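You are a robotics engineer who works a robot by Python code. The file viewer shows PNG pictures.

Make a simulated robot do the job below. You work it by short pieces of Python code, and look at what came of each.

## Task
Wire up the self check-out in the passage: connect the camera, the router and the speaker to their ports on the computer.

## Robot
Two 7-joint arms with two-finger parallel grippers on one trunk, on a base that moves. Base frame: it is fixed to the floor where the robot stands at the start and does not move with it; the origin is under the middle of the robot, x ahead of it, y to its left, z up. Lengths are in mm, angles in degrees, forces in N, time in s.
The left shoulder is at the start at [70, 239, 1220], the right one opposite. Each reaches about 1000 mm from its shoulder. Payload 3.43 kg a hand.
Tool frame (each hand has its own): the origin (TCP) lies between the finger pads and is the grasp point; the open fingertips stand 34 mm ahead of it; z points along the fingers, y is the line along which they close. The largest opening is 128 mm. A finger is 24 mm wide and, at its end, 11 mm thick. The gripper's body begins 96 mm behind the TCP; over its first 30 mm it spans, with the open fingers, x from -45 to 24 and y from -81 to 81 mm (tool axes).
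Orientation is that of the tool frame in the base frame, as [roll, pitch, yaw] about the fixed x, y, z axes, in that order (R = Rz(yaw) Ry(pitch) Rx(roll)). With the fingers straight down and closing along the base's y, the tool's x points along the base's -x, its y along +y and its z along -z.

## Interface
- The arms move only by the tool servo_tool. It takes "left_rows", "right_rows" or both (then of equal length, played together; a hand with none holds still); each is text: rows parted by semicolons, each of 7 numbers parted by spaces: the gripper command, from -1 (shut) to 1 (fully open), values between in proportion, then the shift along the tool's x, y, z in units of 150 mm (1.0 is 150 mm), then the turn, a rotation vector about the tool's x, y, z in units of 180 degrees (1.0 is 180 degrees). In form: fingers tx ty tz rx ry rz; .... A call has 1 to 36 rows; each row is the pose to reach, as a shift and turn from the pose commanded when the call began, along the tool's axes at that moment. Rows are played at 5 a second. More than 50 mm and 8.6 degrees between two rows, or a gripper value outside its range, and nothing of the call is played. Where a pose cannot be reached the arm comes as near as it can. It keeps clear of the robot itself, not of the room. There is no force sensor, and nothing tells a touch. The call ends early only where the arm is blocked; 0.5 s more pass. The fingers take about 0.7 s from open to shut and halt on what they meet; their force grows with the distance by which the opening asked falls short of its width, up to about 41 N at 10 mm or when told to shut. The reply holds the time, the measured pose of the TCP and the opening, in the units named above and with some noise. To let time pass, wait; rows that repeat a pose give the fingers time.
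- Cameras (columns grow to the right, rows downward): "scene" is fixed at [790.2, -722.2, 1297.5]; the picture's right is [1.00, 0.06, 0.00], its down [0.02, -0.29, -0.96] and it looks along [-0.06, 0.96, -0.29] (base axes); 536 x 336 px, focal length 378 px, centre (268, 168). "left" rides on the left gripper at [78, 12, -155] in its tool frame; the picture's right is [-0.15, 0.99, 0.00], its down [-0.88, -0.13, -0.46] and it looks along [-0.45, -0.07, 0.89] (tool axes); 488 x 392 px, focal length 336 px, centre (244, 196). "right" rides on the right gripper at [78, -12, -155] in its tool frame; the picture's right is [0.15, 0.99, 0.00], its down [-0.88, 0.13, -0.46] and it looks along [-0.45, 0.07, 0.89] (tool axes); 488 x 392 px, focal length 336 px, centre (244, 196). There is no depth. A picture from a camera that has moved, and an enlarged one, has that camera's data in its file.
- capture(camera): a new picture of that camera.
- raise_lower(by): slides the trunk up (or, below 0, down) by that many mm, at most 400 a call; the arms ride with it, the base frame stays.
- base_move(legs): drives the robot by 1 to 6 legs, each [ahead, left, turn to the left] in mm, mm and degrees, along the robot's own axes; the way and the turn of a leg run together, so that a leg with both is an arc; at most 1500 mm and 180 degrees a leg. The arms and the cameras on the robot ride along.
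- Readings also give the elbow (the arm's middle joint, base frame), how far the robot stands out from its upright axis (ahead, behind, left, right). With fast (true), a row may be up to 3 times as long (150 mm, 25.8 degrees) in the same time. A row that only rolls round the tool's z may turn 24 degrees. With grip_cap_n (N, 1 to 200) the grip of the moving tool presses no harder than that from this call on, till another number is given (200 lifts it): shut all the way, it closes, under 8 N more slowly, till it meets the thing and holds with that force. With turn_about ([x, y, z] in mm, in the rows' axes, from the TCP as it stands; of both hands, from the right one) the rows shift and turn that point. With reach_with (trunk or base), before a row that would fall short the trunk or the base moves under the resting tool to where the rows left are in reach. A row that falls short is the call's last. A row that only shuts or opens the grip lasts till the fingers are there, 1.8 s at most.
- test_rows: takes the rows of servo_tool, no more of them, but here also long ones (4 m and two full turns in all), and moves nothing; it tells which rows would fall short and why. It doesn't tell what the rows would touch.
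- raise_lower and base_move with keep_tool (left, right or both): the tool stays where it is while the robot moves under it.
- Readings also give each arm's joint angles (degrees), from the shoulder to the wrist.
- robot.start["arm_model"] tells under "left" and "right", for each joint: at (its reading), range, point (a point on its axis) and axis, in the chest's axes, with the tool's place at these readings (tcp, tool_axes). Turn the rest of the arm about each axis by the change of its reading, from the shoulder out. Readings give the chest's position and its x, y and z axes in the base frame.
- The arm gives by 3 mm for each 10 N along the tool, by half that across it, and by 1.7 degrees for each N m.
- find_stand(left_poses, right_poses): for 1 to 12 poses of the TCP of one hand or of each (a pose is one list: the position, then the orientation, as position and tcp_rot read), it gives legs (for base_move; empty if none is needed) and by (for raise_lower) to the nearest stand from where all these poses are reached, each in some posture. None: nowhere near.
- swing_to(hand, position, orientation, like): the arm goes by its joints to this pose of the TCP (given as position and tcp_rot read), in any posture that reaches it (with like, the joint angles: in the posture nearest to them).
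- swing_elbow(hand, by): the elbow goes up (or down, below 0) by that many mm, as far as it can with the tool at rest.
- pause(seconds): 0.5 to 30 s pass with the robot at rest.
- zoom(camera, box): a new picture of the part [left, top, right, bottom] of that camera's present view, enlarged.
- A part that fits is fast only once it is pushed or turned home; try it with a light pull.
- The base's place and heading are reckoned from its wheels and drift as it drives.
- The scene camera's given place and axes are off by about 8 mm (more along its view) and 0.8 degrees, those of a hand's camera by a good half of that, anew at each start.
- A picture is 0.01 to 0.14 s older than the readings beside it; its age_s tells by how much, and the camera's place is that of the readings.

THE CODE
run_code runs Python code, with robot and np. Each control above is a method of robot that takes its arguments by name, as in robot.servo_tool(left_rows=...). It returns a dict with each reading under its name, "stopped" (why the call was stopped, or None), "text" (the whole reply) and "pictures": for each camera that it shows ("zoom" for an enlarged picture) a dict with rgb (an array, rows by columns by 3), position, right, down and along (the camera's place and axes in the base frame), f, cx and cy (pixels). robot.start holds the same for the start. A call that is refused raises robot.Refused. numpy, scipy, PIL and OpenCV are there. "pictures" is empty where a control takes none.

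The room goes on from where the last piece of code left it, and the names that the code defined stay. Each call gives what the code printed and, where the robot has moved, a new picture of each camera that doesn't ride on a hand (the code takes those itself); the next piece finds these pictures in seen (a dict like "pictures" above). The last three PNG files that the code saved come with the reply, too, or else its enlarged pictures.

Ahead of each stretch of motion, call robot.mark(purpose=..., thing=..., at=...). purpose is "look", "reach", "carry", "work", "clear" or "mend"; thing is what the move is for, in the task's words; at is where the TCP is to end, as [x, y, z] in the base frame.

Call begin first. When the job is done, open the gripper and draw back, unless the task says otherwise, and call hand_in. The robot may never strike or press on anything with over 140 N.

Request:
begin()

```text
The code runs in /workdir/runs/start0.
time: 0.0
left_position: [451.5, 397.4, 1303.2]
left_tcp_rot: [180.0, -0.1, -180.0]
left_width: 128.1
left_joint angles: [111.9, -23.0, 64.3, 105.5, 58.6, 115.0, 85.7]
left_elbow: [440.3, 101.1, 1385.8]
right_position: [435.0, -82.2, 1236.3]
right_tcp_rot: [-179.9, -0.1, 180.0]
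right_width: 128.1
right_joint angles: [101.8, 22.9, -59.8, 116.0, -62.9, 115.0, -77.8]
right_elbow: [463.2, -379.0, 1317.8]
trunk travel left (down, up): [-700.0, 240.0]
robot x, y, heading: [-0.4, -1.5, 0.0]
stands out: [545.0, 299.0, 479.0, 458.0]
chest position: [4.9, -0.1, 1219.4]
chest axes: [[1.0, 0.0, -0.0041], [0.0, 1.0, 0.0002], [0.0041, -0.0002, 1.0]]
at 0 s; pictures: scene
```

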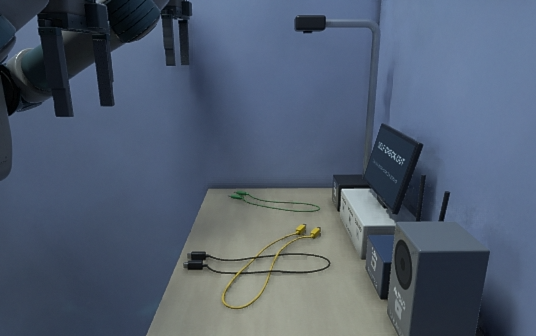

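```python
from PIL import Image
import json
print(robot.start.keys())
print(robot.start['arm_model'])
def save(p,name,s=1):
    im=Image.fromarray(p['rgb'].astype(np.uint8))
    if s!=1: im=im.resize((int(im.width*s),int(im.height*s)),Image.LANCZOS)
    im.save(name)
r=robot.capture(camera='left'); print(r['text']); pl=r['pictures']['left']; save(pl,'l.png',2)
r=robot.capture(camera='right'); pr=r['pictures']['right']; save(pr,'r.png',2)
r=robot.capture(camera='scene'); ps=r['pictures']['scene']; save(ps,'s.png',2)
print({k:v for k,v in ps.items() if k!='rgb'})
```

```text
dict_keys(['stopped', 'text', 'time', 'left_position', 'left_tcp_rot', 'left_width', 'left_joint angles', 'left_elbow', 'right_position', 'right_tcp_rot', 'right_width', 'right_joint angles', 'right_elbow', 'trunk travel left (down, up)', 'robot x, y, heading', 'stands out', 'chest position', 'chest axes', 'pictures', 'arm_model'])
{'left': {'at': [111.95, -23.01, 64.27, 105.52, 58.63, 115.03, 85.65], 'range': [[-66.0, 170.0], [-23.0, 147.0], [-147.0, 147.0], [2.0, 144.0], [-164.0, 164.0], [-115.0, 115.0], [-172.0, 172.0]], 'point': [[65.0, 163.5, 0.6], [65.0, 239.7, 0.6], [174.5, 189.5, 45.3], [435.4, 99.3, 167.0], [455.9, 191.6, 228.0], [439.4, 398.4, 324.7], [439.9, 398.4, 269.7]], 'axis': [[0.0, -1.0, 0.0002], [-0.3776, 0.0002, 0.926], [-0.8523, 0.3908, -0.3476], [-0.4973, -0.3994, 0.7702], [0.0718, -0.9036, -0.4223], [-0.9971, -0.0758, -0.0073], [-0.0073, 0.0003, 1.0]], 'slides': [False, False, False, False, False, False, False], 'tcp': [441.2, 398.4, 88.7], 'tool_axes': [[-1.0, 0.0, -0.0073], [0.0, 1.0, -0.0003], [0.0073, -0.0003, -1.0]]}, 'right': {'at': [101.79, 22.86, -59.78, 115.98, -62.94, 115.01, -77.84], 'range': [[-66.0, 170.0], [-23.0, 147.0], [-147.0, 147.0], [2.0, 144.0], [-164.0, 164.0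], [-115.0, 115.0], [-172.0, 172.0]], 'point': [[65.0, -163.0, 0.7], [65.0, -239.2, 0.7], [180.8, -289.1, 25.4], [458.4, -379.6, 101.3], [467.1, -284.2, 160.3], [422.8, -81.4, 256.7], [423.2, -81.4, 201.7]], 'axis': [[0.0, -1.0, 0.0002], [0.2083, -0.0002, -0.9781], [0.9012, -0.3885, 0.192], [-0.3713, -0.4637, 0.8045], [-0.1938, 0.886, 0.4212], [-0.9776, -0.2105, -0.007], [0.0072, -0.0002, -1.0]], 'slides': [False, False, False, False, False, False, False], 'tcp': [424.5, -81.5, 20.7], 'tool_axes': [[-1.0, 0.0001, -0.0072], [0.0001, 1.0, -0.0002], [0.0072, -0.0002, -1.0]]}}
taken
{'position': array([ 790.2, -722.2, 1297.5]), 'right': array([0.998, 0.063, 0.   ]), 'down': array([ 0.0182, -0.2883, -0.9574]), 'along': array([-0.0603,  0.9555, -0.2889]), 'f': 378.5, 'cx': 268.0, 'cy': 168.0, 'age_s': 0.127}
at 0 s; pictures: l.png, r.png, s.png
```

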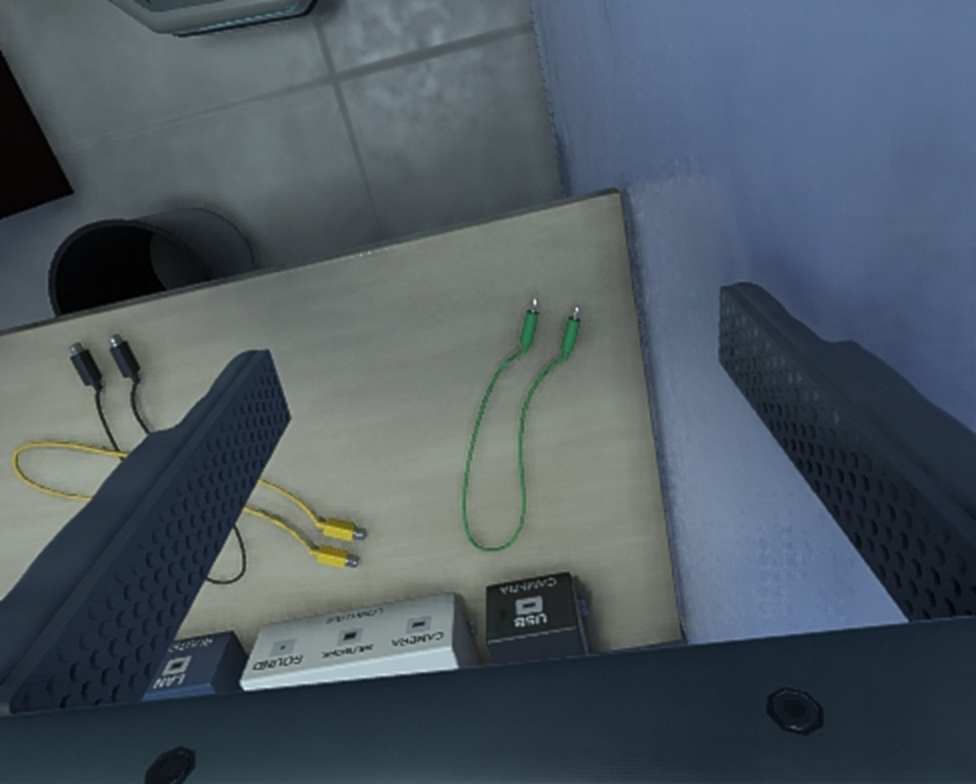

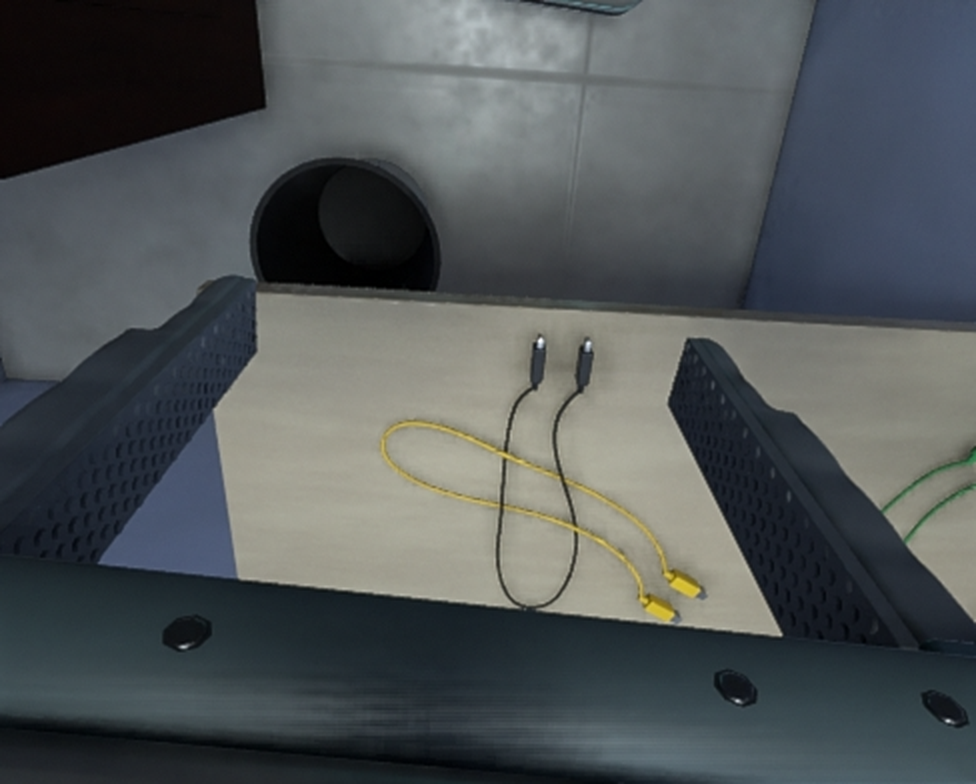

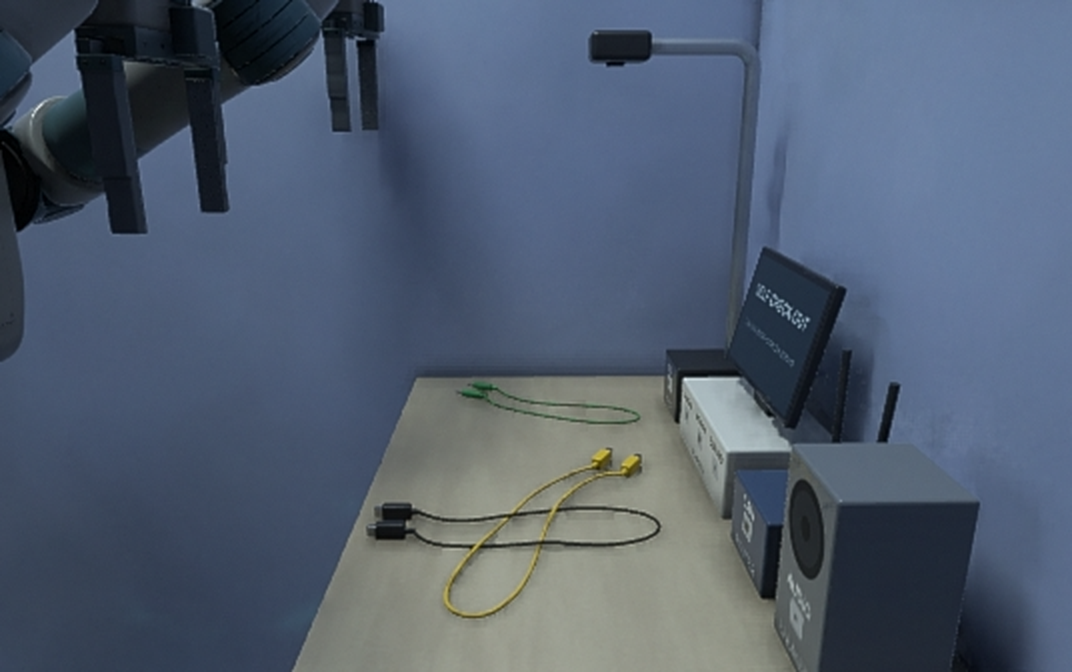

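```python
def Z(cam,box,name,s=1):
    r=robot.zoom(camera=cam,box=box); p=r['pictures']['zoom']; save(p,name,s); return p
z1=Z('left',[70,270,190,366],'z1.png',2)
z2=Z('left',[180,265,300,361],'z2.png',2)
z3=Z('scene',[320,160,500,336],'z3.png',2)
print(z1['rgb'].shape,{k:v for k,v in z1.items() if k!='rgb'})
print({k:v for k,v in pl.items() if k!='rgb'})
print({k:v for k,v in pr.items() if k!='rgb'})
```

```text
(392, 488, 3) {'position': array([ 373.9,  409.7, 1460.3]), 'right': array([1.473e-01, 9.891e-01, 9.000e-04]), 'down': array([ 0.8808, -0.1316,  0.4547]), 'along': array([ 0.4499, -0.0662, -0.8906]), 'f': 1364.9, 'cx': 707.6, 'cy': -300.1, 'age_s': 0.133}
{'position': array([ 373.9,  409.7, 1460.3]), 'right': array([1.473e-01, 9.891e-01, 9.000e-04]), 'down': array([ 0.8808, -0.1316,  0.4547]), 'along': array([ 0.4499, -0.0662, -0.8906]), 'f': 335.6, 'cx': 244.0, 'cy': 196.0, 'age_s': 0.133}
{'position': array([ 357.3,  -94.4, 1391.1]), 'right': array([-1.476e-01,  9.890e-01, -6.000e-04]), 'down': array([0.8814, 0.1319, 0.4535]), 'along': array([ 0.4486,  0.0665, -0.8913]), 'f': 335.6, 'cx': 244.0, 'cy': 196.0, 'age_s': 0.136}
at 0 s; pictures: z1.png, z2.png, z3.png
```

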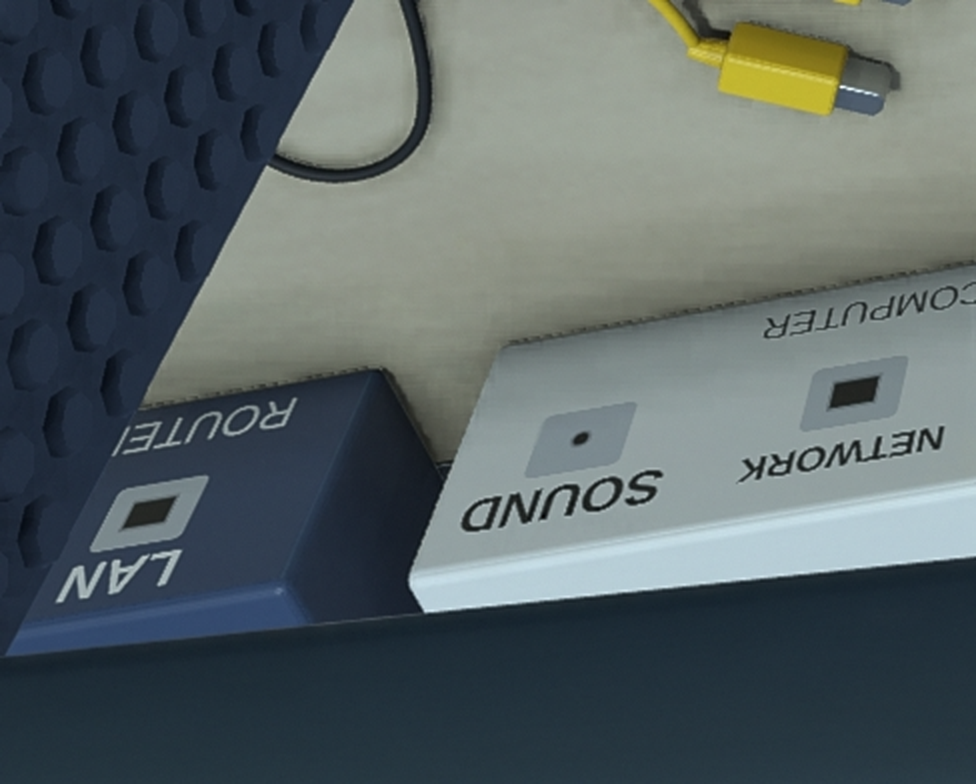

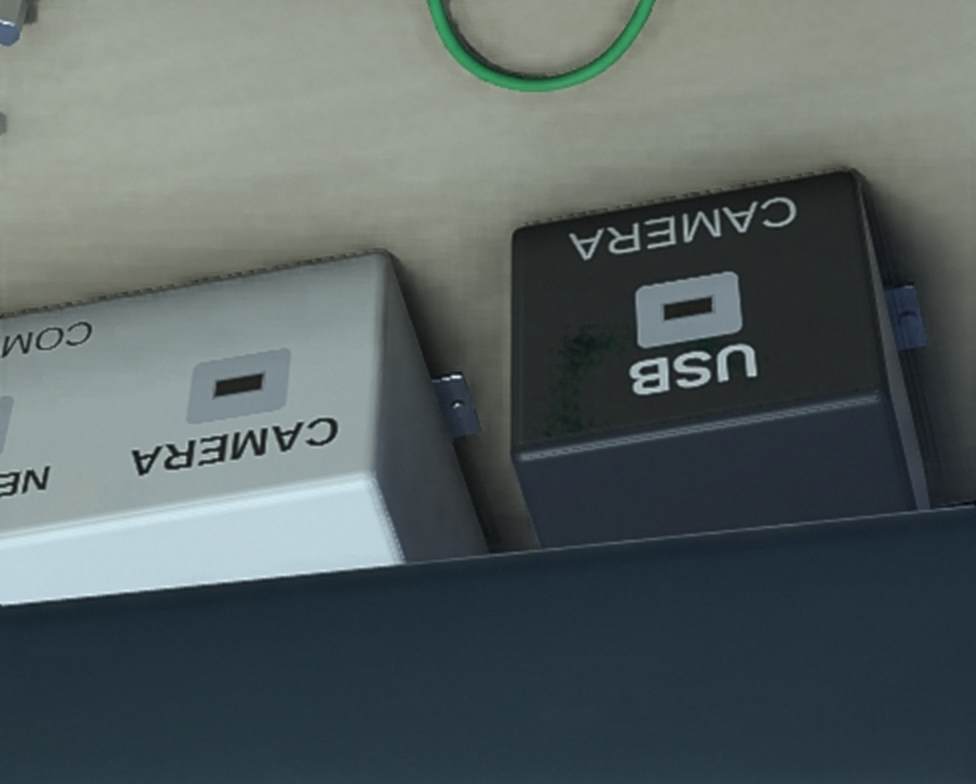

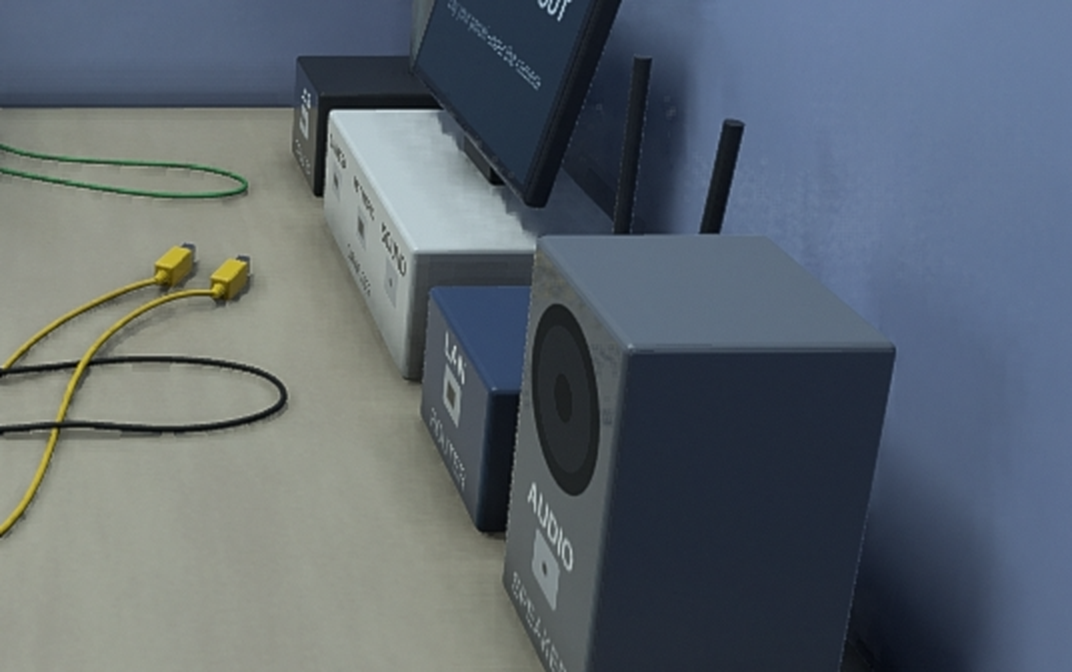

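```python
zg=Z('left',[240,135,320,199],'z1.png',2)
zb=Z('right',[245,155,325,219],'z2.png',2)
zy=Z('right',[300,265,380,329],'z3.png',2)
```

```text
at 0 s; pictures: z1.png, z2.png, z3.png
```

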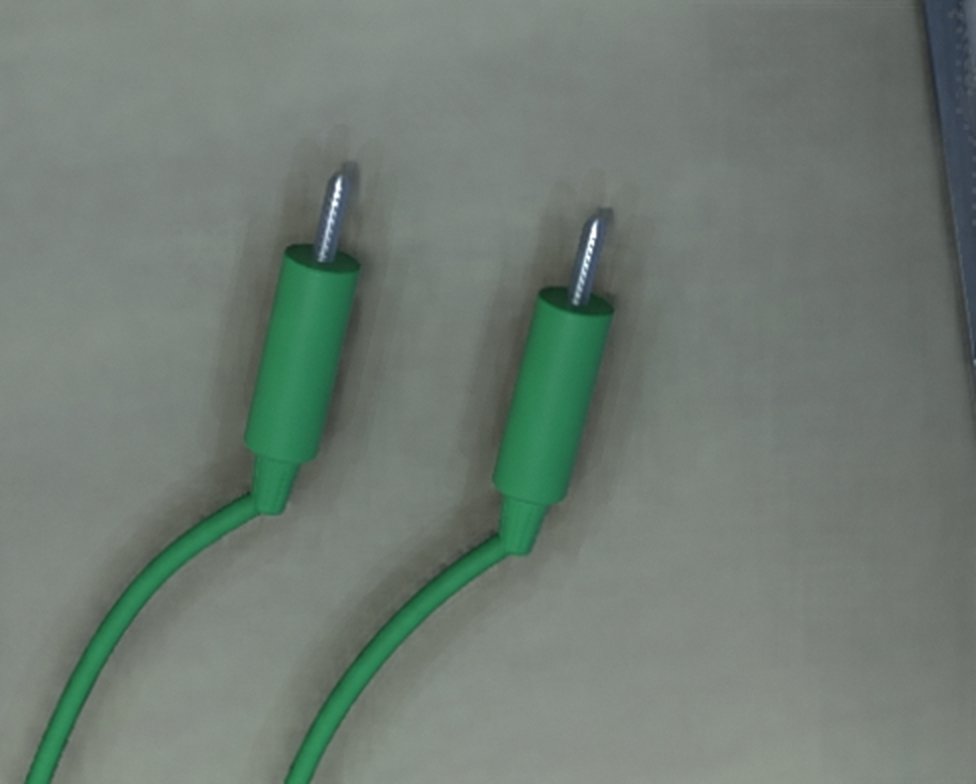

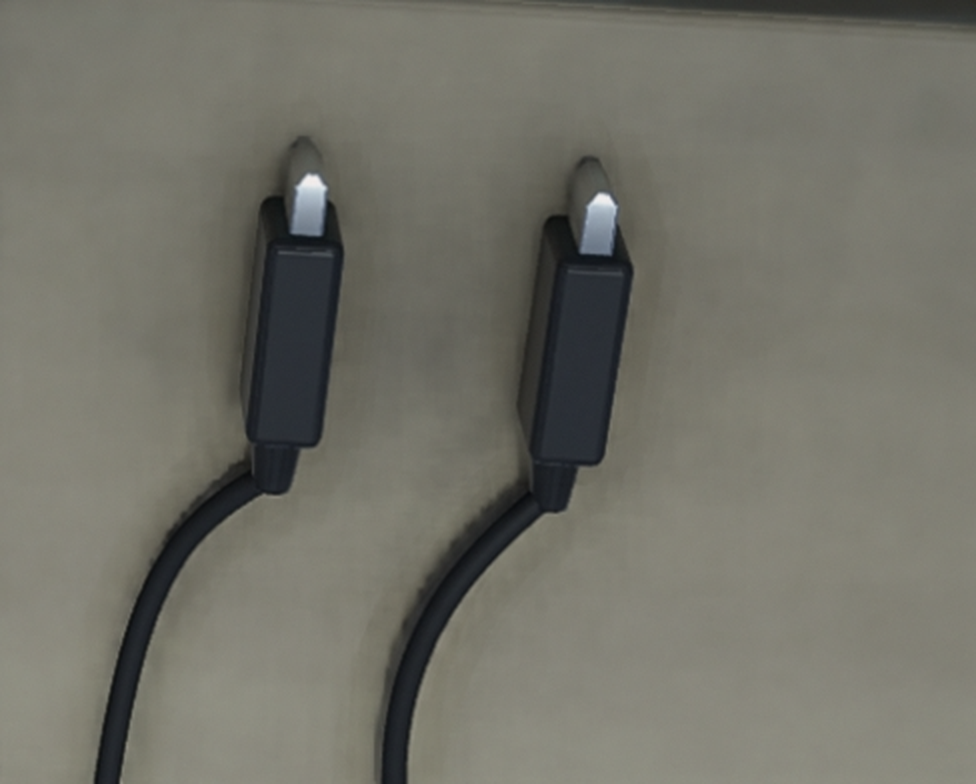

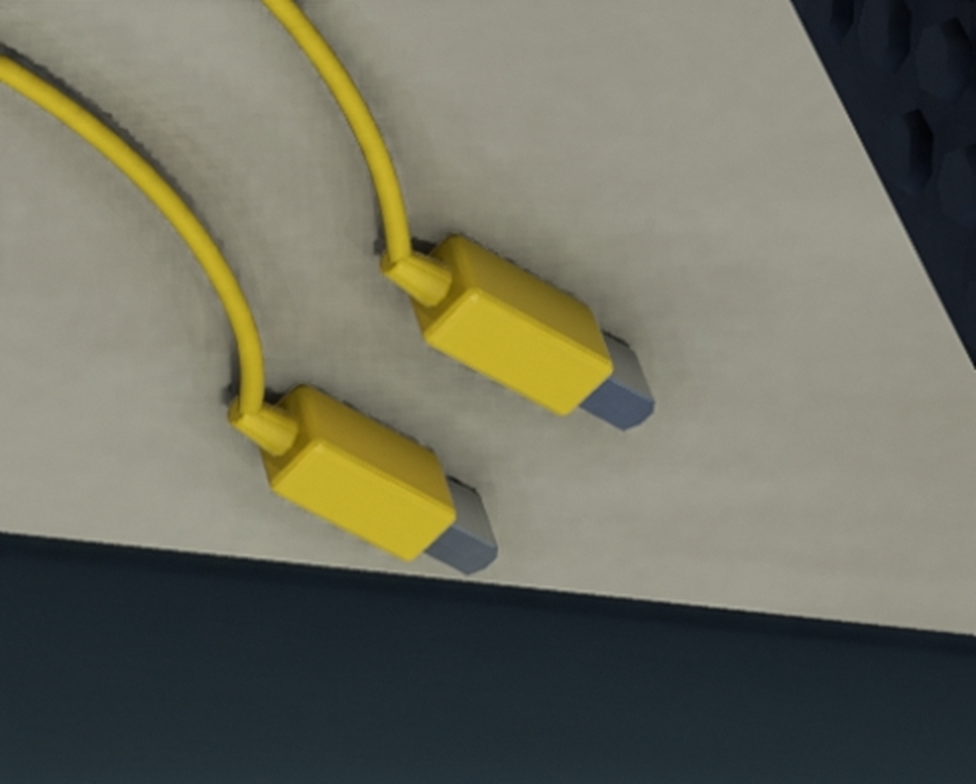

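```python
sg=Z('scene',[210,170,300,226],'z1.png',2)
sb=Z('scene',[165,232,255,288],'z2.png',2)
sy=Z('scene',[260,205,350,261],'z3.png',2)
```

```text
at 0 s; pictures: z1.png, z2.png, z3.png
```

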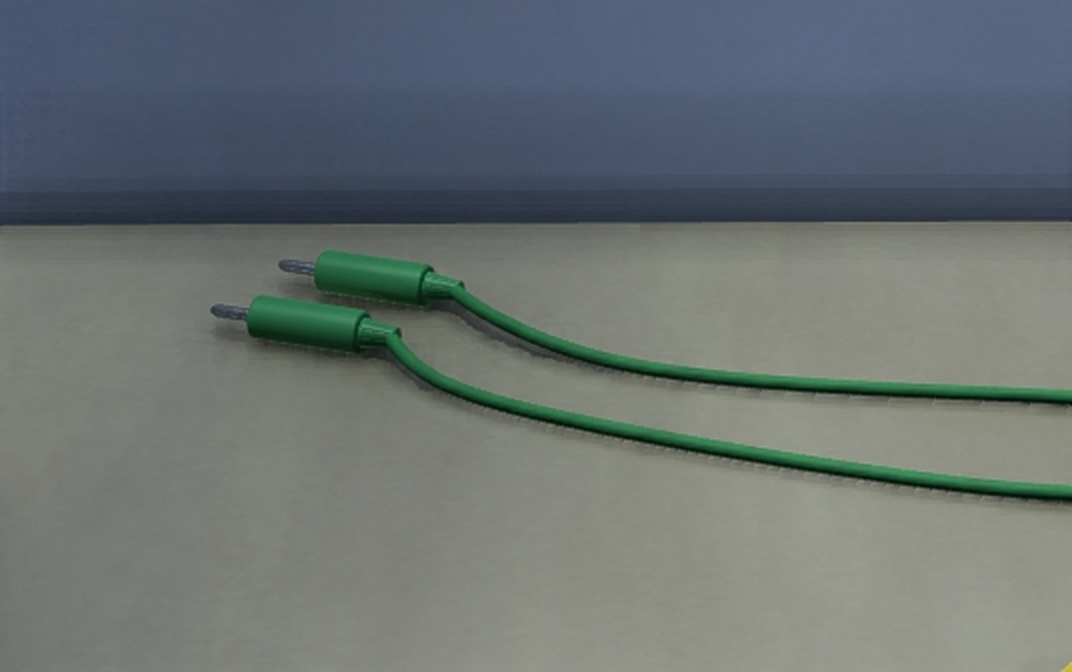

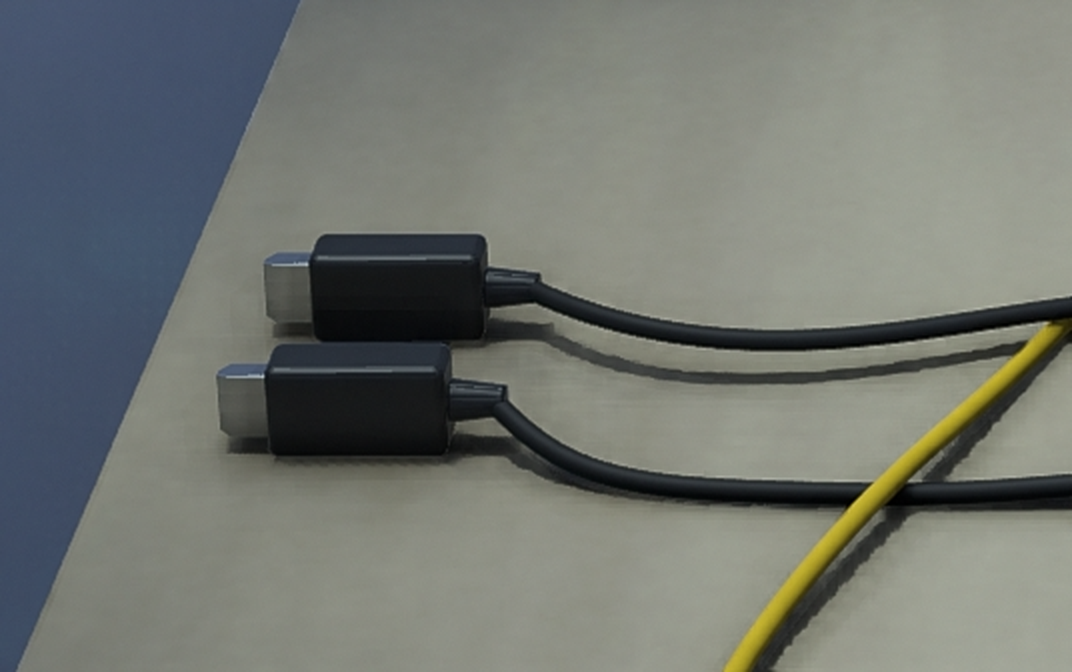

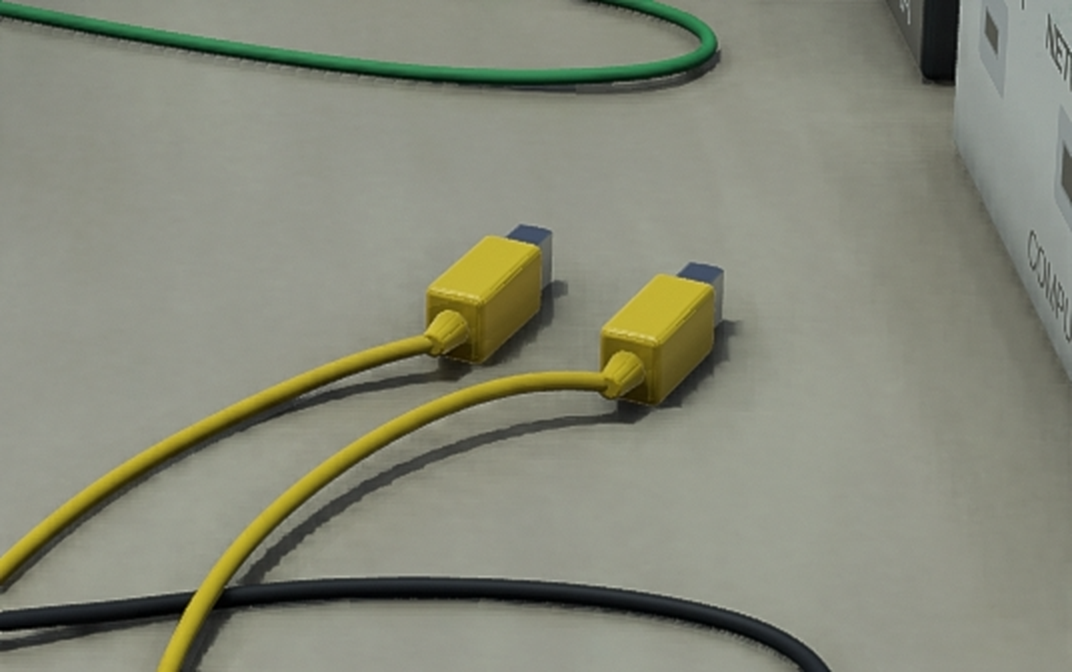

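```python
from scipy.spatial.transform import Rotation as Rot
np.set_printoptions(precision=1,suppress=True)
def ray(p,u,v,s=1):
    u=u/s; v=v/s
    d=p['along']+(u-p['cx'])/p['f']*p['right']+(v-p['cy'])/p['f']*p['down']
    return np.array(p['position'],float),d/np.linalg.norm(d)
def tri(*rs):
    A=np.zeros((3,3));b=np.zeros(3)
    for o,d in rs:
        M=np.eye(3)-np.outer(d,d);A+=M;b+=M@o
    x=np.linalg.solve(A,b)
    return x,np.array([np.linalg.norm(np.cross(x-o,d)) for o,d in rs])
def onz(r,z):
    o,d=r; return o+d*(z-o[2])/d[2]
def onplane(r,p0,n):
    o,d=r; return o+d*((np.array(p0)-o)@n)/(d@n)
def proj(p,X):
    v=np.array(X)-p['position']; z=v@p['along']
    return np.array([p['cx']+p['f']*(v@p['right'])/z,p['cy']+p['f']*(v@p['down'])/z])
print('green1 tip',tri(ray(zg,339,172,2),ray(sg,211,311,2)))
print('green1 tail',tri(ray(zg,270,508,2),ray(sg,399,334,2)))
print('green2 tip',tri(ray(zg,598,212,2),ray(sg,278,265,2)))
print('green2 tail',tri(ray(zg,517,548,2),ray(sg,463,289,2)))
print('b1 tail',tri(ray(zb,273,486,2),ray(sb,505,393,2)))
print('b2 tail',tri(ray(zb,553,505,2),ray(sb,538,283,2)))
print('b1 toptip',tri(ray(zb,311,176,2),ray(sb,219,372,2)))
print('b2 toptip',tri(ray(zb,603,193,2),ray(sb,265,260,2)))
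print('y1 tail',tri(ray(zy,390,265,2),ray(sy,433,343,2)))
print('y2 tail',tri(ray(zy,238,412,2),ray(sy,611,386,2)))
print('y2 tail L',tri(ray(zy,238,412,2),ray(sy,611,386,2),ray(z1,693,47,2)))
print('lan',tri(ray(z1,149,513,2),ray(z3,452,394,2)))
print('sound',tri(ray(z1,581,438,2),ray(z3,392,283,2)))
print('net',tri(ray(z1,854,392,2),ray(z3,361,227,2)))
print('cam',tri(ray(z2,239,385,2),ray(z3,337,183,2)))
print('usb',tri(ray(z2,688,308,2),ray(z3,304,123,2)))
```

```text
green1 tip (array([587.1, 423.6, 853.8]), array([1., 1.]))
green1 tail (array([641.1, 406. , 855.3]), array([1., 1.]))
green2 tip (array([599.7, 462.8, 853. ]), array([1.1, 1.1]))
green2 tail (array([654.3, 444.7, 854.1]), array([1.3, 1.3]))
b1 tail (array([614.7, -14.4, 863.7]), array([0.6, 0.6]))
b2 tail (array([612.2,  26.3, 862.6]), array([0.5, 0.5]))
b1 toptip (array([564.2, -18.7, 868.8]), array([0.3, 0.3]))
b2 toptip (array([561.3,  21.9, 868.1]), array([0.6, 0.6]))
y1 tail (array([806.9, 156.3, 858.1]), array([0.5, 0.5]))
y2 tail (array([843.9, 139.6, 857.4]), array([0.8, 0.8]))
y2 tail L (array([844.1, 136.9, 860.5]), array([3.4, 0.9, 3.7]))
lan (array([958. , -47.7, 901.9]), array([1.5, 1.5]))
sound (array([949. ,  83.3, 899.6]), array([1.9, 1.9]))
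net (array([942.3, 164.7, 899.6]), array([2.3, 2.3]))
cam (array([937.4, 245.7, 897.3]), array([3., 3.]))
usb (array([928. , 373.4, 895.7]), array([3.7, 3.7]))
at 0 s; pictures: none, as the robot has not moved
```

```python
zc=Z('right',[230,205,310,269],'z1.png',2)
zs=Z('scene',[370,240,460,336],'z2.png',2)
zh=Z('scene',[0,0,210,130],'z3.png',2)
ZT=848
for n,(u,v) in dict(corner=(622,190),edgeL=(0,333),wallfar=(682,640),basefront1=(175,35),basefront2=(310,15)).items():
    print(n,onz(ray(pl,u,v,2),ZT if 'base' not in n else 60))
for n,(u,v) in dict(edge1=(260,292),edge2=(970,330),rightedge=(235,570),rightedge2=(215,420)).items():
    print(n,onz(ray(pr,u,v,2),ZT))
print('wall floor L',onz(ray(pl,535,20,2),0),onz(ray(pl,565,190,2),0),onz(ray(pr,812,5,2),0),onz(ray(pr,745,305,2),0))
print('base R',onz(ray(pr,620,14,2),60))
print('bin rim', tri(ray(pl,150,222,2),ray(pr,400,175,2)), onz(ray(pr,345,160,2),300),onz(ray(pr,440,250,2),300))
print('box',onz(ray(pr,265,105,2),0),onz(ray(pr,265,105,2),400),tri(ray(pl,73,192,2),ray(pr,265,105,2)))
print('cam head',onplane(ray(ps,590,45,2),[0,385,0],np.array([0,1,0])),onplane(ray(ps,615,66,2),[0,385,0],np.array([0,1,0])),onplane(ray(ps,750,60,2),[0,385,0],np.array([0,1,0])))
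print('speaker base',onz(ray(z3,504,580,2),ZT))
print('router base',onz(ray(z3,482,530,2),ZT),onz(ray(z3,421,410,2),ZT))
print('comp base',onz(ray(z3,408,378,2),ZT),onz(ray(z3,326,220,2),ZT))
for n,(u,v) in dict(yloop=(382,445),bloop=(530,607)).items(): print(n,onz(ray(pr,u,v,2),ZT))
print('gloop',onz(ray(pl,492,549,2),ZT))
```

```text
corner [501.6 511.5 848. ]
edgeL [548.4 -99.1 848. ]
wallfar [1067.2  554.7  848. ]
basefront1 [ 266.  -155.7   60. ]
basefront2 [271.4  98.7  60. ]
edge1 [ 565.5 -258.2  848. ]
edge2 [509.2 350.3 848. ]
rightedge [ 877.3 -285.6  848. ]
rightedge2 [ 696.9 -300.1  848. ]
wall floor L [338.2 506.8   0. ] [660.6 533.2   0. ] [199.4 470.    0. ] [764.  532.3   0. ]
base R [268.2 122.3  60. ]
bin rim (array([ 551. , -206.4,  292.8]), array([0., 0.])) [ 539.9 -292.   300. ] [ 658.7 -129.9  300. ]
box [ 512.1 -502.7    0. ] [ 467.6 -385.3  400. ] (array([ 512.8, -506.3,  -12.2]), array([0.7, 0.7]))
cam head [ 794.2  385.  1379.3] [ 829.   385.  1352.2] [1011.1  385.  1359.3]
speaker base [ 969.9 -126.1  848. ]
router base [968.  -87.7 848. ] [957.9  23.3 848. ]
comp base [956.6  58.8 848. ] [935.  286.4 848. ]
yloop [ 701.1 -144.7  848. ]
bloop [882.7  29.8 848. ]
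gloop [886.7 338.6 848. ]
at 0 s; pictures: z1.png, z2.png, z3.png
```

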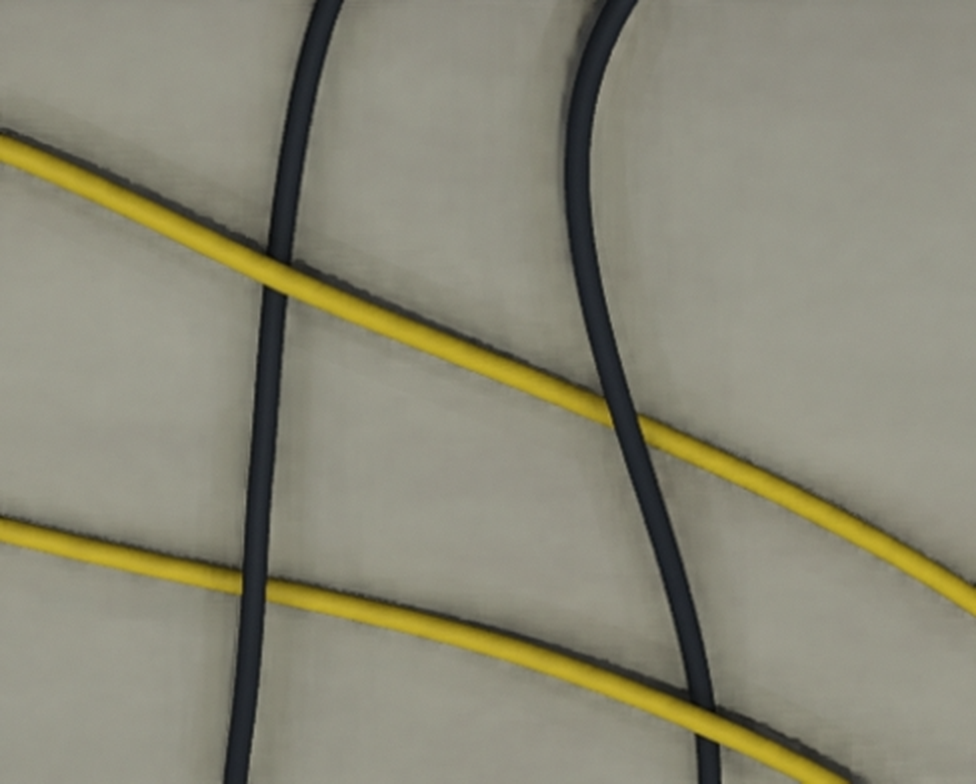

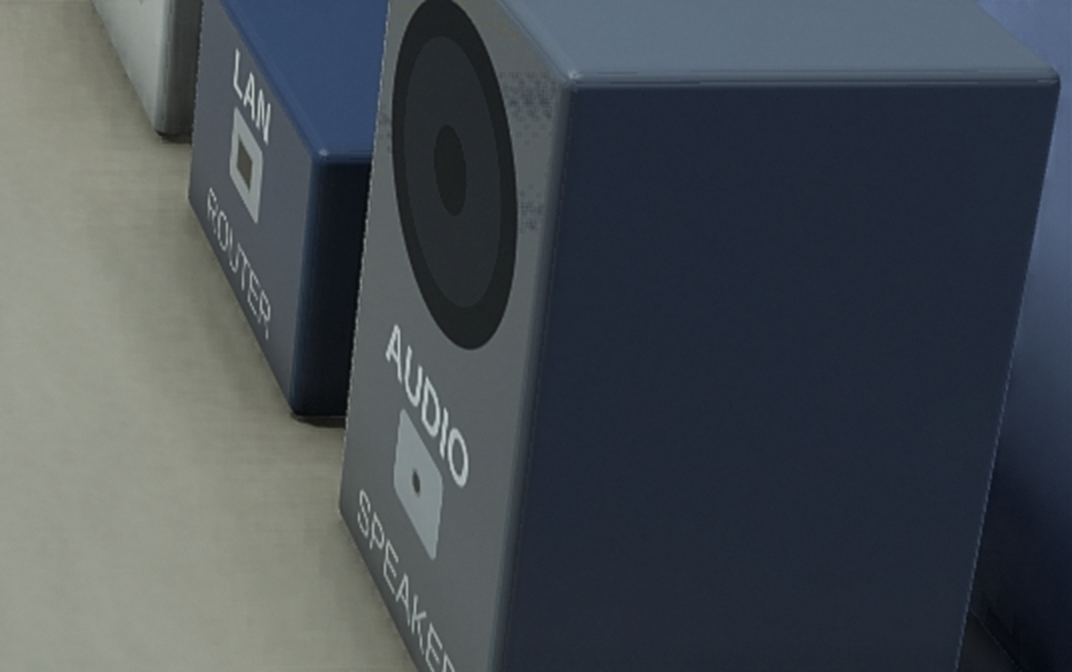

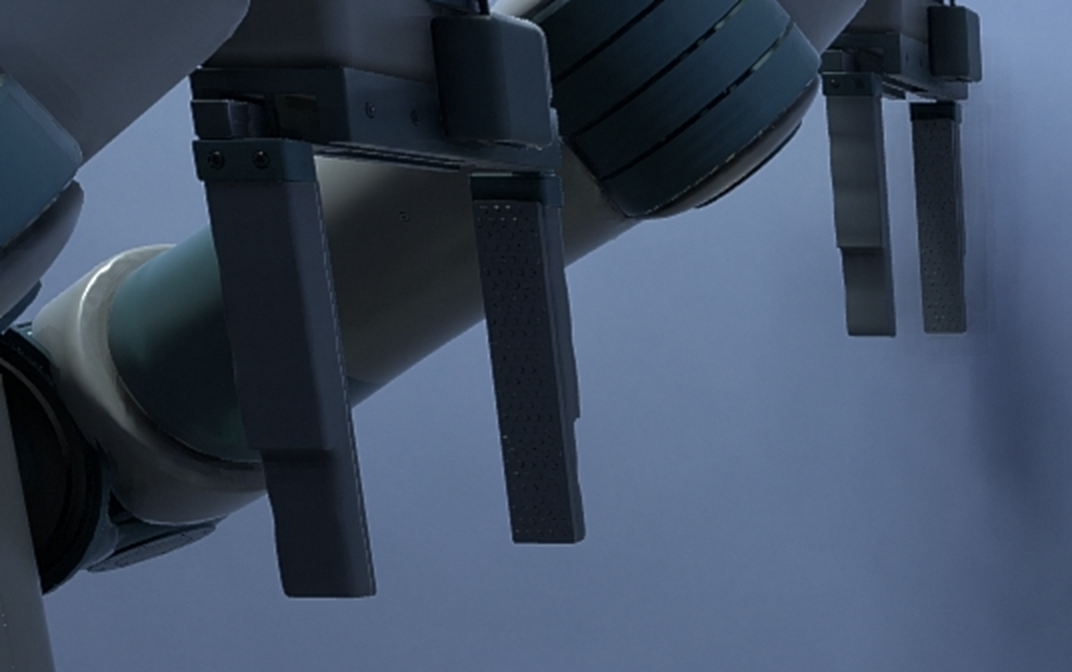

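```python
zbl=Z('left',[15,150,95,214],'z1.png',2)
zyl=Z('left',[130,240,210,304],'z2.png',2)
zpl=Z('left',[150,285,230,349],'z3.png',2)
```

```text
at 0 s; pictures: z1.png, z2.png, z3.png
```

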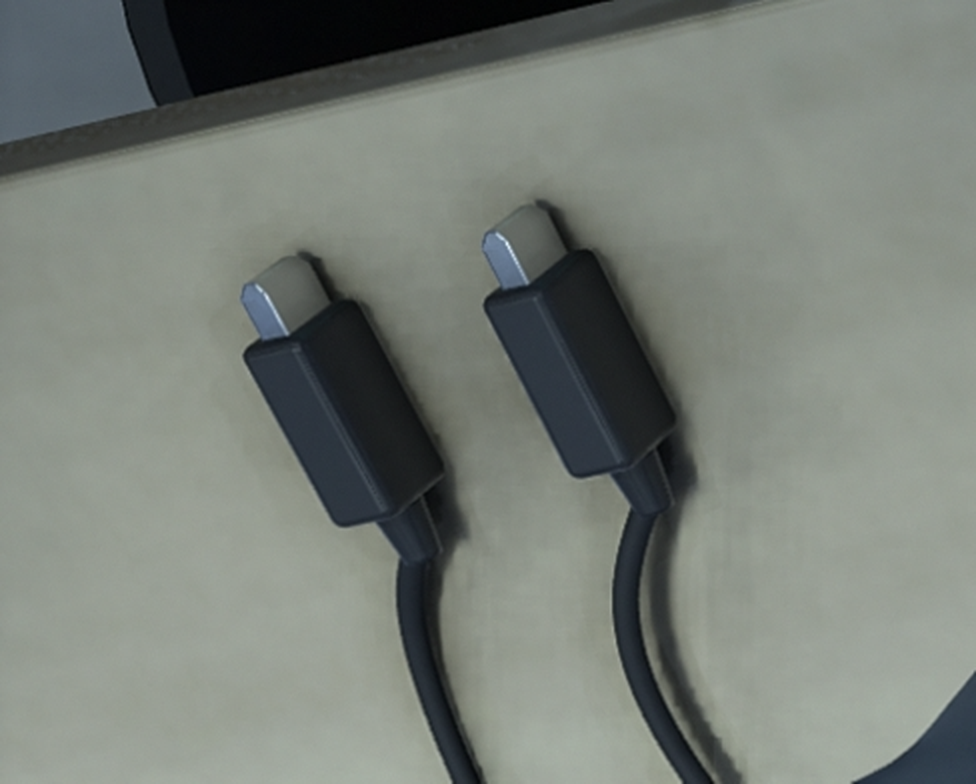

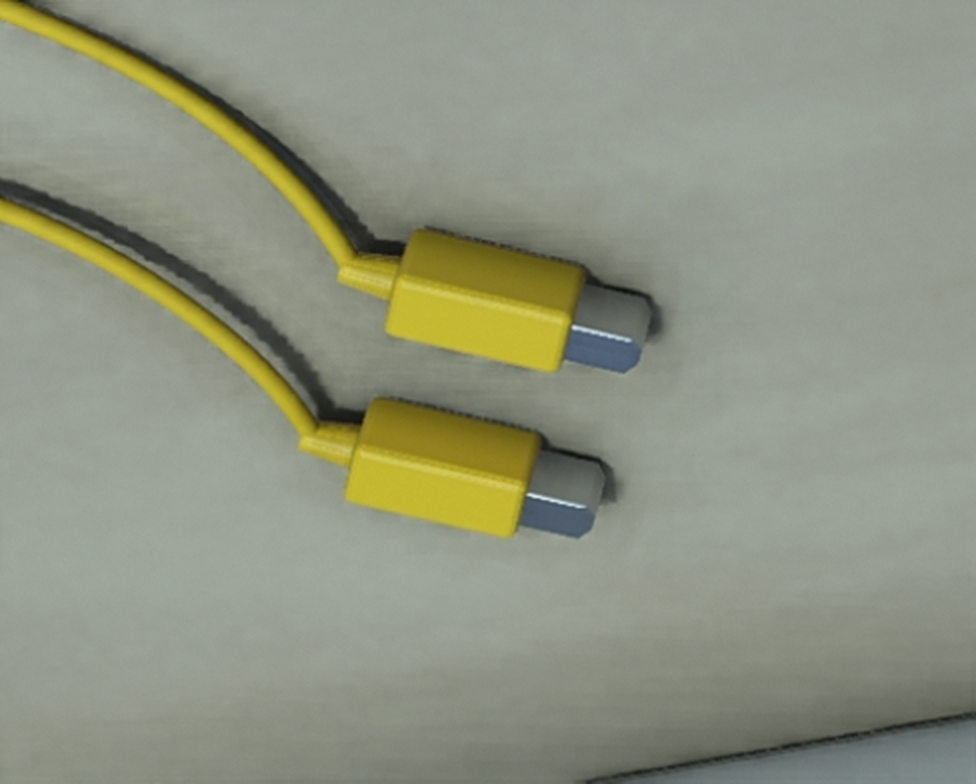

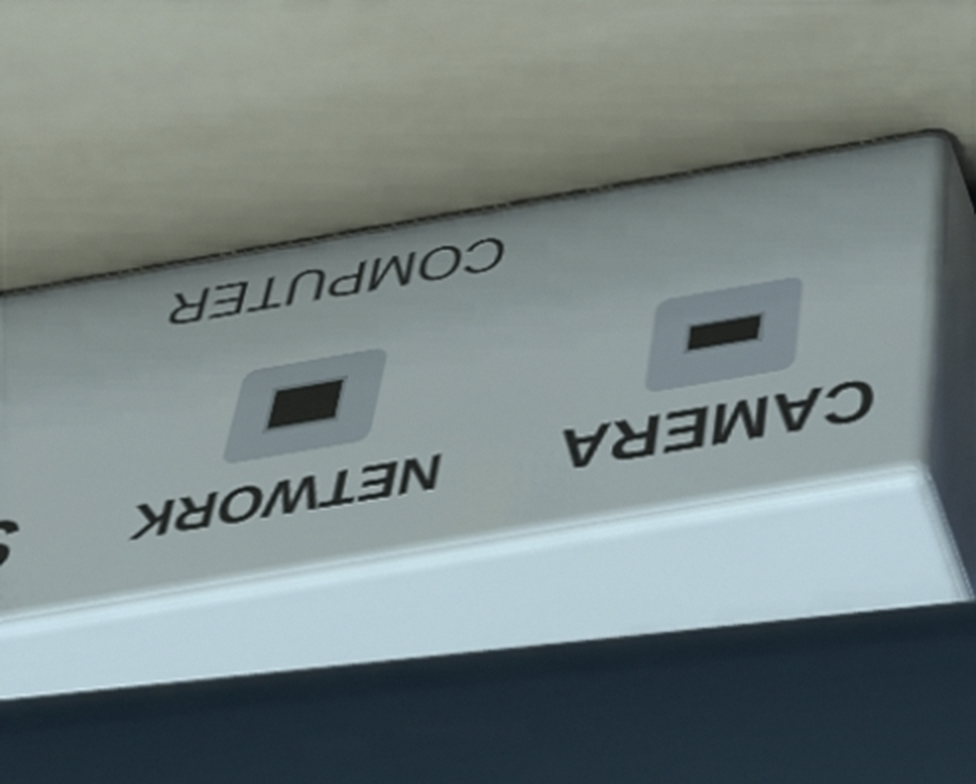

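```python
from scipy.optimize import least_squares
def boxfit(obs,x0):
    # params: cx,cy,cz,yaw,L,W,H ; + per picture 2d offsets
    pics=[o[0] for o in obs]
    def res(x):
        c=x[:3];R=Rot.from_euler('z',x[3],degrees=True).as_matrix();D=x[4:7]/2
        out=[]
        for i,(p,pts) in enumerate(obs):
            off=x[7+2*i:9+2*i]
            for s,uv in pts:
                out+=list(proj(p,c+R@(D*np.array(s)))*2+off-np.array(uv))
            out+=list(off*0.05)
        return np.array(out)
    r=least_squares(res,np.r_[x0,np.zeros(2*len(obs))]);return r.x,np.abs(r.fun).max()
# local: x to tip, y left of tip
obs=[(zyl,[((-1,1,1),(398,279)),((1,1,1),(573,317)),((1,-1,1),(557,373)),((-1,-1,1),(384,335)),((-1,1,-1),(414,227)),((1,1,-1),(588,265))]),
(zy,[((-1,1,1),(474,288)),((1,1,1),(614,369)),((1,-1,1),(565,416)),((-1,-1,1),(424,338)),((-1,1,-1),(456,234)),((1,1,-1),(594,316))]),
(sy,[((-1,1,1),(426,291)),((-1,-1,1),(482,302)),((1,-1,1),(542,245)),((1,1,1),(489,235)),((-1,-1,-1),(482,365)),((-1,1,-1),(427,352))])]
print(boxfit(obs,[820,180,858,65,33,15,18]))
obs=[(zbl,[((1,1,1),(536,292)),((1,-1,1),(482,298)),((-1,1,1),(613,476)),((-1,-1,1),(571,481))]),]
obs=[(zbl,[((1,-1,1),(536,290)),((1,1,1),(482,298)),((-1,-1,1),(617,473)),((-1,1,1),(571,481)),((1,-1,-1),(590,247)),((-1,-1,-1),(678,423))]),
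(zb,[((1,1,1),(562,259)),((1,-1,1),(634,265)),((-1,1,1),(532,462)),((-1,-1,1),(603,467)),((1,1,-1),(546,213)),((-1,1,-1),(517,408))]),
(sb,[((1,1,1),(311,258)),((-1,1,1),(487,256)),((1,-1,1),(316,234)),((-1,-1,1),(487,233)),((1,1,-1),(314,342)),((-1,1,-1),(486,341))])]
print(boxfit(obs,[590,24,860,185,33,12,20]))
for p,n,c,pts in [(zpl,'net',[942,165,899],[(275,391),(343,379),(335,418),(267,430)]),(zpl,'cam',[937,246,898],[(690,326),(761,314),(758,339),(686,351)]),(zpl,'plate',[937,246,898],[(655,301),(803,276),(795,367),(644,393)])]:
    nn=np.array([np.cos(.087),np.sin(.087),0]);P=np.array([onplane(ray(p,u,v,2),c,nn) for u,v in pts]);print(n,np.linalg.norm(P-np.roll(P,1,0),axis=1),P.mean(0))
```

```text
(array([819.5, 176.6, 856.7,  64.6,  32. ,  13.1,  14.2,  -5.6,  27.3,
        24.8,  -6.4,  -3.7, -12.1]), np.float64(4.625194563440573))
(array([589.6,  22.9, 856.7, 183.8,  32. ,   9.6,  17.8, -35.4,   9.3,
        14.6,  -9. , -12.8, -31. ]), np.float64(8.667152498984251))
net [ 9.5 13.5  9.4 13.3] [941.9 166.  903.3]
cam [ 6.1 13.8  6.1 13.9] [936.9 246.8 901.9]
plate [22.5 29.  22.2 28.8] [936.9 246.9 902.2]
at 0 s; pictures: none, as the robot has not moved
```

```python
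AM=robot.start['arm_model']
def fk(h,q,chest=None):
    m=AM[h];T=np.eye(4);pts=[]
    for i in range(7):
        a=np.array(m['axis'][i]);a=a/np.linalg.norm(a);p=np.array(m['point'][i])
        pts.append(T[:3,:3]@p+T[:3,3])
        R=Rot.from_rotvec(a*np.radians(q[i]-m['at'][i])).as_matrix()
        M=np.eye(4);M[:3,:3]=R;M[:3,3]=p-R@p;T=T@M
    P=T[:3,:3]@np.array(m['tcp'])+T[:3,3];Rt=T[:3,:3]@np.array(m['tool_axes']).T
    pts=np.array(pts)
    if chest is not None:
        c,Rc=chest;P=Rc@P+c;Rt=Rc@Rt;pts=pts@Rc.T+c
    return P,Rt,pts
def chest_of(r): return np.array(r['chest position']),np.array(r['chest axes']).T
print(fk('left',robot.start['left_joint angles'],chest_of(robot.start))[:2])
def Rgrasp(head,al,roll=0):
    # heading of plug axis, pitch al from vertical, roll about plug axis
    a=np.radians(al)
    z=np.array([np.sin(a),0,-np.cos(a)]);x=np.array([-np.cos(a),0,-np.sin(a)]);y=np.cross(z,x)
    return Rot.from_euler('z',head,degrees=True).as_matrix()@Rot.from_euler('x',roll,degrees=True).as_matrix()@np.c_[x,y,z]
def ik(h,P,R,q0,chest,elb=None,w=0.02):
    rg=np.array(AM[h]['range'])
    def res(q):
        p,r,pts=fk(h,q,chest)
        out=np.r_[p-P,Rot.from_matrix(r@R.T).as_rotvec()*300]
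        if elb is None: return np.r_[out,w*(q-q0)]
        return np.r_[out,w*(pts[3]-elb)]
    s=least_squares(res,np.clip(q0,rg[:,0]+.01,rg[:,1]-.01),bounds=(rg[:,0],rg[:,1]))
    return s.x,np.linalg.norm(s.fun[:6]),fk(h,s.x,chest)[2][3]
AL=25
def tcp_for(front,head,al=AL,dz=30):
    u=np.array([np.cos(np.radians(head)),np.sin(np.radians(head)),0]);return np.array(front)-29*u+[0,0,dz]
keys=dict(y1=([826,191,855],65),y2=([865,172,855],65),b1=([573,-18,855],184),b2=([571,22,855],184),g1=([601,419,855],162),g2=([614,458,855],162),
 net=([942,165,900],5),cam=([937,246,900],5),usb=([928,373,900],5),snd=([949,83,900],5),lan=([959,-48,900],5),aud=([972,-180,900],5))
for bx,dzc in [(160,0),(160,100)]:
  ch=(np.array([5+bx,0,1219+dzc]),np.eye(3))
  for h in ['left','right']:
    q=np.array(robot.start[h+'_joint angles'])
    for k,(f,hd) in keys.items():
        best=None
        for j7 in (-120,0,120):
            q0=q.copy();q0[6]=j7
            s=ik(h,tcp_for(f,hd),Rgrasp(hd,AL),q0,ch)
            if best is None or s[1]<best[1]-0.05:best=s
        print(bx,dzc,h,k,best[0].round(0),round(best[1],1),best[2].round(0))
```

```text
(array([ 446.5,  398.4, 1305.9]), array([[-1., -0.,  0.],
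       [-0.,  1.,  0.],
       [-0.,  0., -1.]]))
160 0 left y1 [  35.  -23.    1.   93.  131.  113. -130.] 0.0 [486.  73. 918.]
160 0 left y2 [  40.  -23.    2.   83.  133.  110. -125.] 0.0 [512.  73. 941.]
160 0 left b1 [ 57.  11. -65. 100. -94. 113.  89.] 0.0 [594. 296. 998.]
160 0 left b2 [ 54.  16. -62. 104. -94. 115.  88.] 0.0 [582. 328. 989.]
160 0 left g1 [ 54. -23.  58. 104.  93. 111. -94.] 0.0 [568.  98. 995.]
160 0 left g2 [ 71. -23.  82.  99.  82.  91. -93.] 0.0 [ 617.  102. 1093.]
160 0 left net [ 45. -23.  17.  89. 150. 102. 169.] 0.0 [537.  81. 964.]
160 0 left cam [ 49. -23.  30.  92. 146. 101. 155.] 0.0 [552.  87. 980.]
160 0 left usb [ 65. -23.  62.  91. 134.  91. 130.] 0.0 [ 604.   99. 1061.]
160 0 left snd [  45.  -18.   -2.   83.  161.  104. -172.] 0.0 [541. 104. 956.]
160 0 left lan [  83.  -23.    5.    2.  164.   72. -150.] 81.9 [ 627.   75. 1206.]
160 0 left aud [  83.  -23.   17.    2.  164.   66. -156.] 127.7 [ 629.   81. 1202.]
160 0 right y1 [  75.    4.  -86.   78. -109.   65. -171.] 0.0 [ 646. -239. 1111.]
160 0 right y2 [  60.   -1.  -57.   71. -127.   82.  172.] 0.0 [ 610. -206. 1022.]
160 0 right b1 [ 72.  18. -86. 102. -82.  96.  81.] 0.0 [ 630. -340. 1098.]
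160 0 right b2 [ 73.  13. -87.  98. -82.  95.  82.] 0.0 [ 637. -302. 1098.]
160 0 right g1 [ 75. -23. -90.  56. -80.  75.  96.] 80.1 [ 600.  -42. 1125.]
160 0 right g2 [ 75. -23. -90.  56. -81.  72.  96.] 112.7 [ 599.  -42. 1124.]
160 0 right net [  84.   -9.  -93.   56. -116.   73. -115.] 0.0 [ 645. -138. 1175.]
160 0 right cam [  82.  -23.  -90.   36. -118.   72. -121.] 3.6 [ 608.  -42. 1170.]
160 0 right usb [  81.  -23.  -90.   46. -122.   67. -112.] 88.1 [ 607.  -42. 1161.]
160 0 right snd [  82.    2.  -90.   68. -119.   76. -115.] 0.0 [ 656. -223. 1164.]
160 0 right lan [  80.   18.  -85.   80. -121.   76. -121.] 0.0 [ 642. -340. 1150.]
160 0 right aud [  78.   31.  -82.   83. -119.   74. -132.] 0.0 [ 607. -432. 1145.]
160 100 left y1 [  29.  -23.    4.   86.  133.  101. -124.] 0.0 [451.  74. 991.]
160 100 left y2 [  35.  -23.    5.   75.  134.   98. -119.] 0.0 [ 484.   75. 1015.]
160 100 left b1 [ 64. -23. 147.   2.  37. 105.  26.] 151.9 [ 581.   89. 1123.]
160 100 left b2 [ 83. -23. 147.  53.  50.  84.  -9.] 165.2 [ 625.   89. 1244.]
160 100 left g1 [ 47. -23.  63.  97. 103. 104. -85.] 0.0 [ 539.   99. 1057.]
160 100 left g2 [ 65. -22.  88.  92.  88.  84. -87.] 0.0 [ 603.  112. 1150.]
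160 100 left net [ 39. -23.  19.  84. 152.  90. 170.] 0.0 [ 504.   82. 1029.]
160 100 left cam [ 42. -23.  33.  87. 150.  89. 156.] 0.0 [ 521.   89. 1042.]
160 100 left usb [ 59. -23.  68.  86. 138.  80. 129.] 0.0 [ 586.  100. 1125.]
160 100 left snd [  38.  -19.    0.   78.  160.   92. -172.] 0.0 [ 507.  103. 1021.]
160 100 left lan [  44.  -23.  -11.   61.  161.   87. -155.] 0.0 [ 528.   66. 1063.]
160 100 left aud [  74.  -23.   12.    2.  164.   55. -155.] 119.2 [ 620.   79. 1241.]
160 100 right y1 [  72.    2.  -98.   71. -108.   52. -172.] 0.0 [ 638. -224. 1186.]
160 100 right y2 [  60.    1.  -73.   63. -120.   65.  172.] 0.0 [ 608. -215. 1117.]
160 100 right b1 [ 62.  17. -86.  95. -93.  95.  74.] 0.0 [ 603. -331. 1127.]
160 100 right b2 [ 63.  12. -87.  91. -92.  94.  76.] 0.0 [ 610. -294. 1126.]
160 100 right g1 [ 65. -23. -90.  52. -90.  72.  91.] 88.7 [ 576.  -42. 1158.]
160 100 right g2 [ 65. -23. -90.  52. -91.  69.  92.] 121.4 [ 576.  -42. 1158.]
160 100 right net [  76.  -12.  -97.   48. -120.   65. -116.] 0.0 [ 630. -120. 1218.]
160 100 right cam [  73.  -23.  -90.   33. -126.   65. -121.] 14.2 [ 595.  -42. 1207.]
160 100 right usb [  71.  -23.  -90.   43. -131.   61. -112.] 97.3 [ 592.  -42. 1198.]
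160 100 right snd [  75.    0.  -93.   62. -124.   68. -115.] 0.0 [ 644. -209. 1208.]
160 100 right lan [  73.   16.  -89.   74. -127.   68. -121.] 0.0 [ 632. -328. 1197.]
160 100 right aud [  71.   29.  -85.   77. -124.   65. -131.] 0.0 [ 600. -419. 1196.]
at 0 s; pictures: none, as the robot has not moved
```

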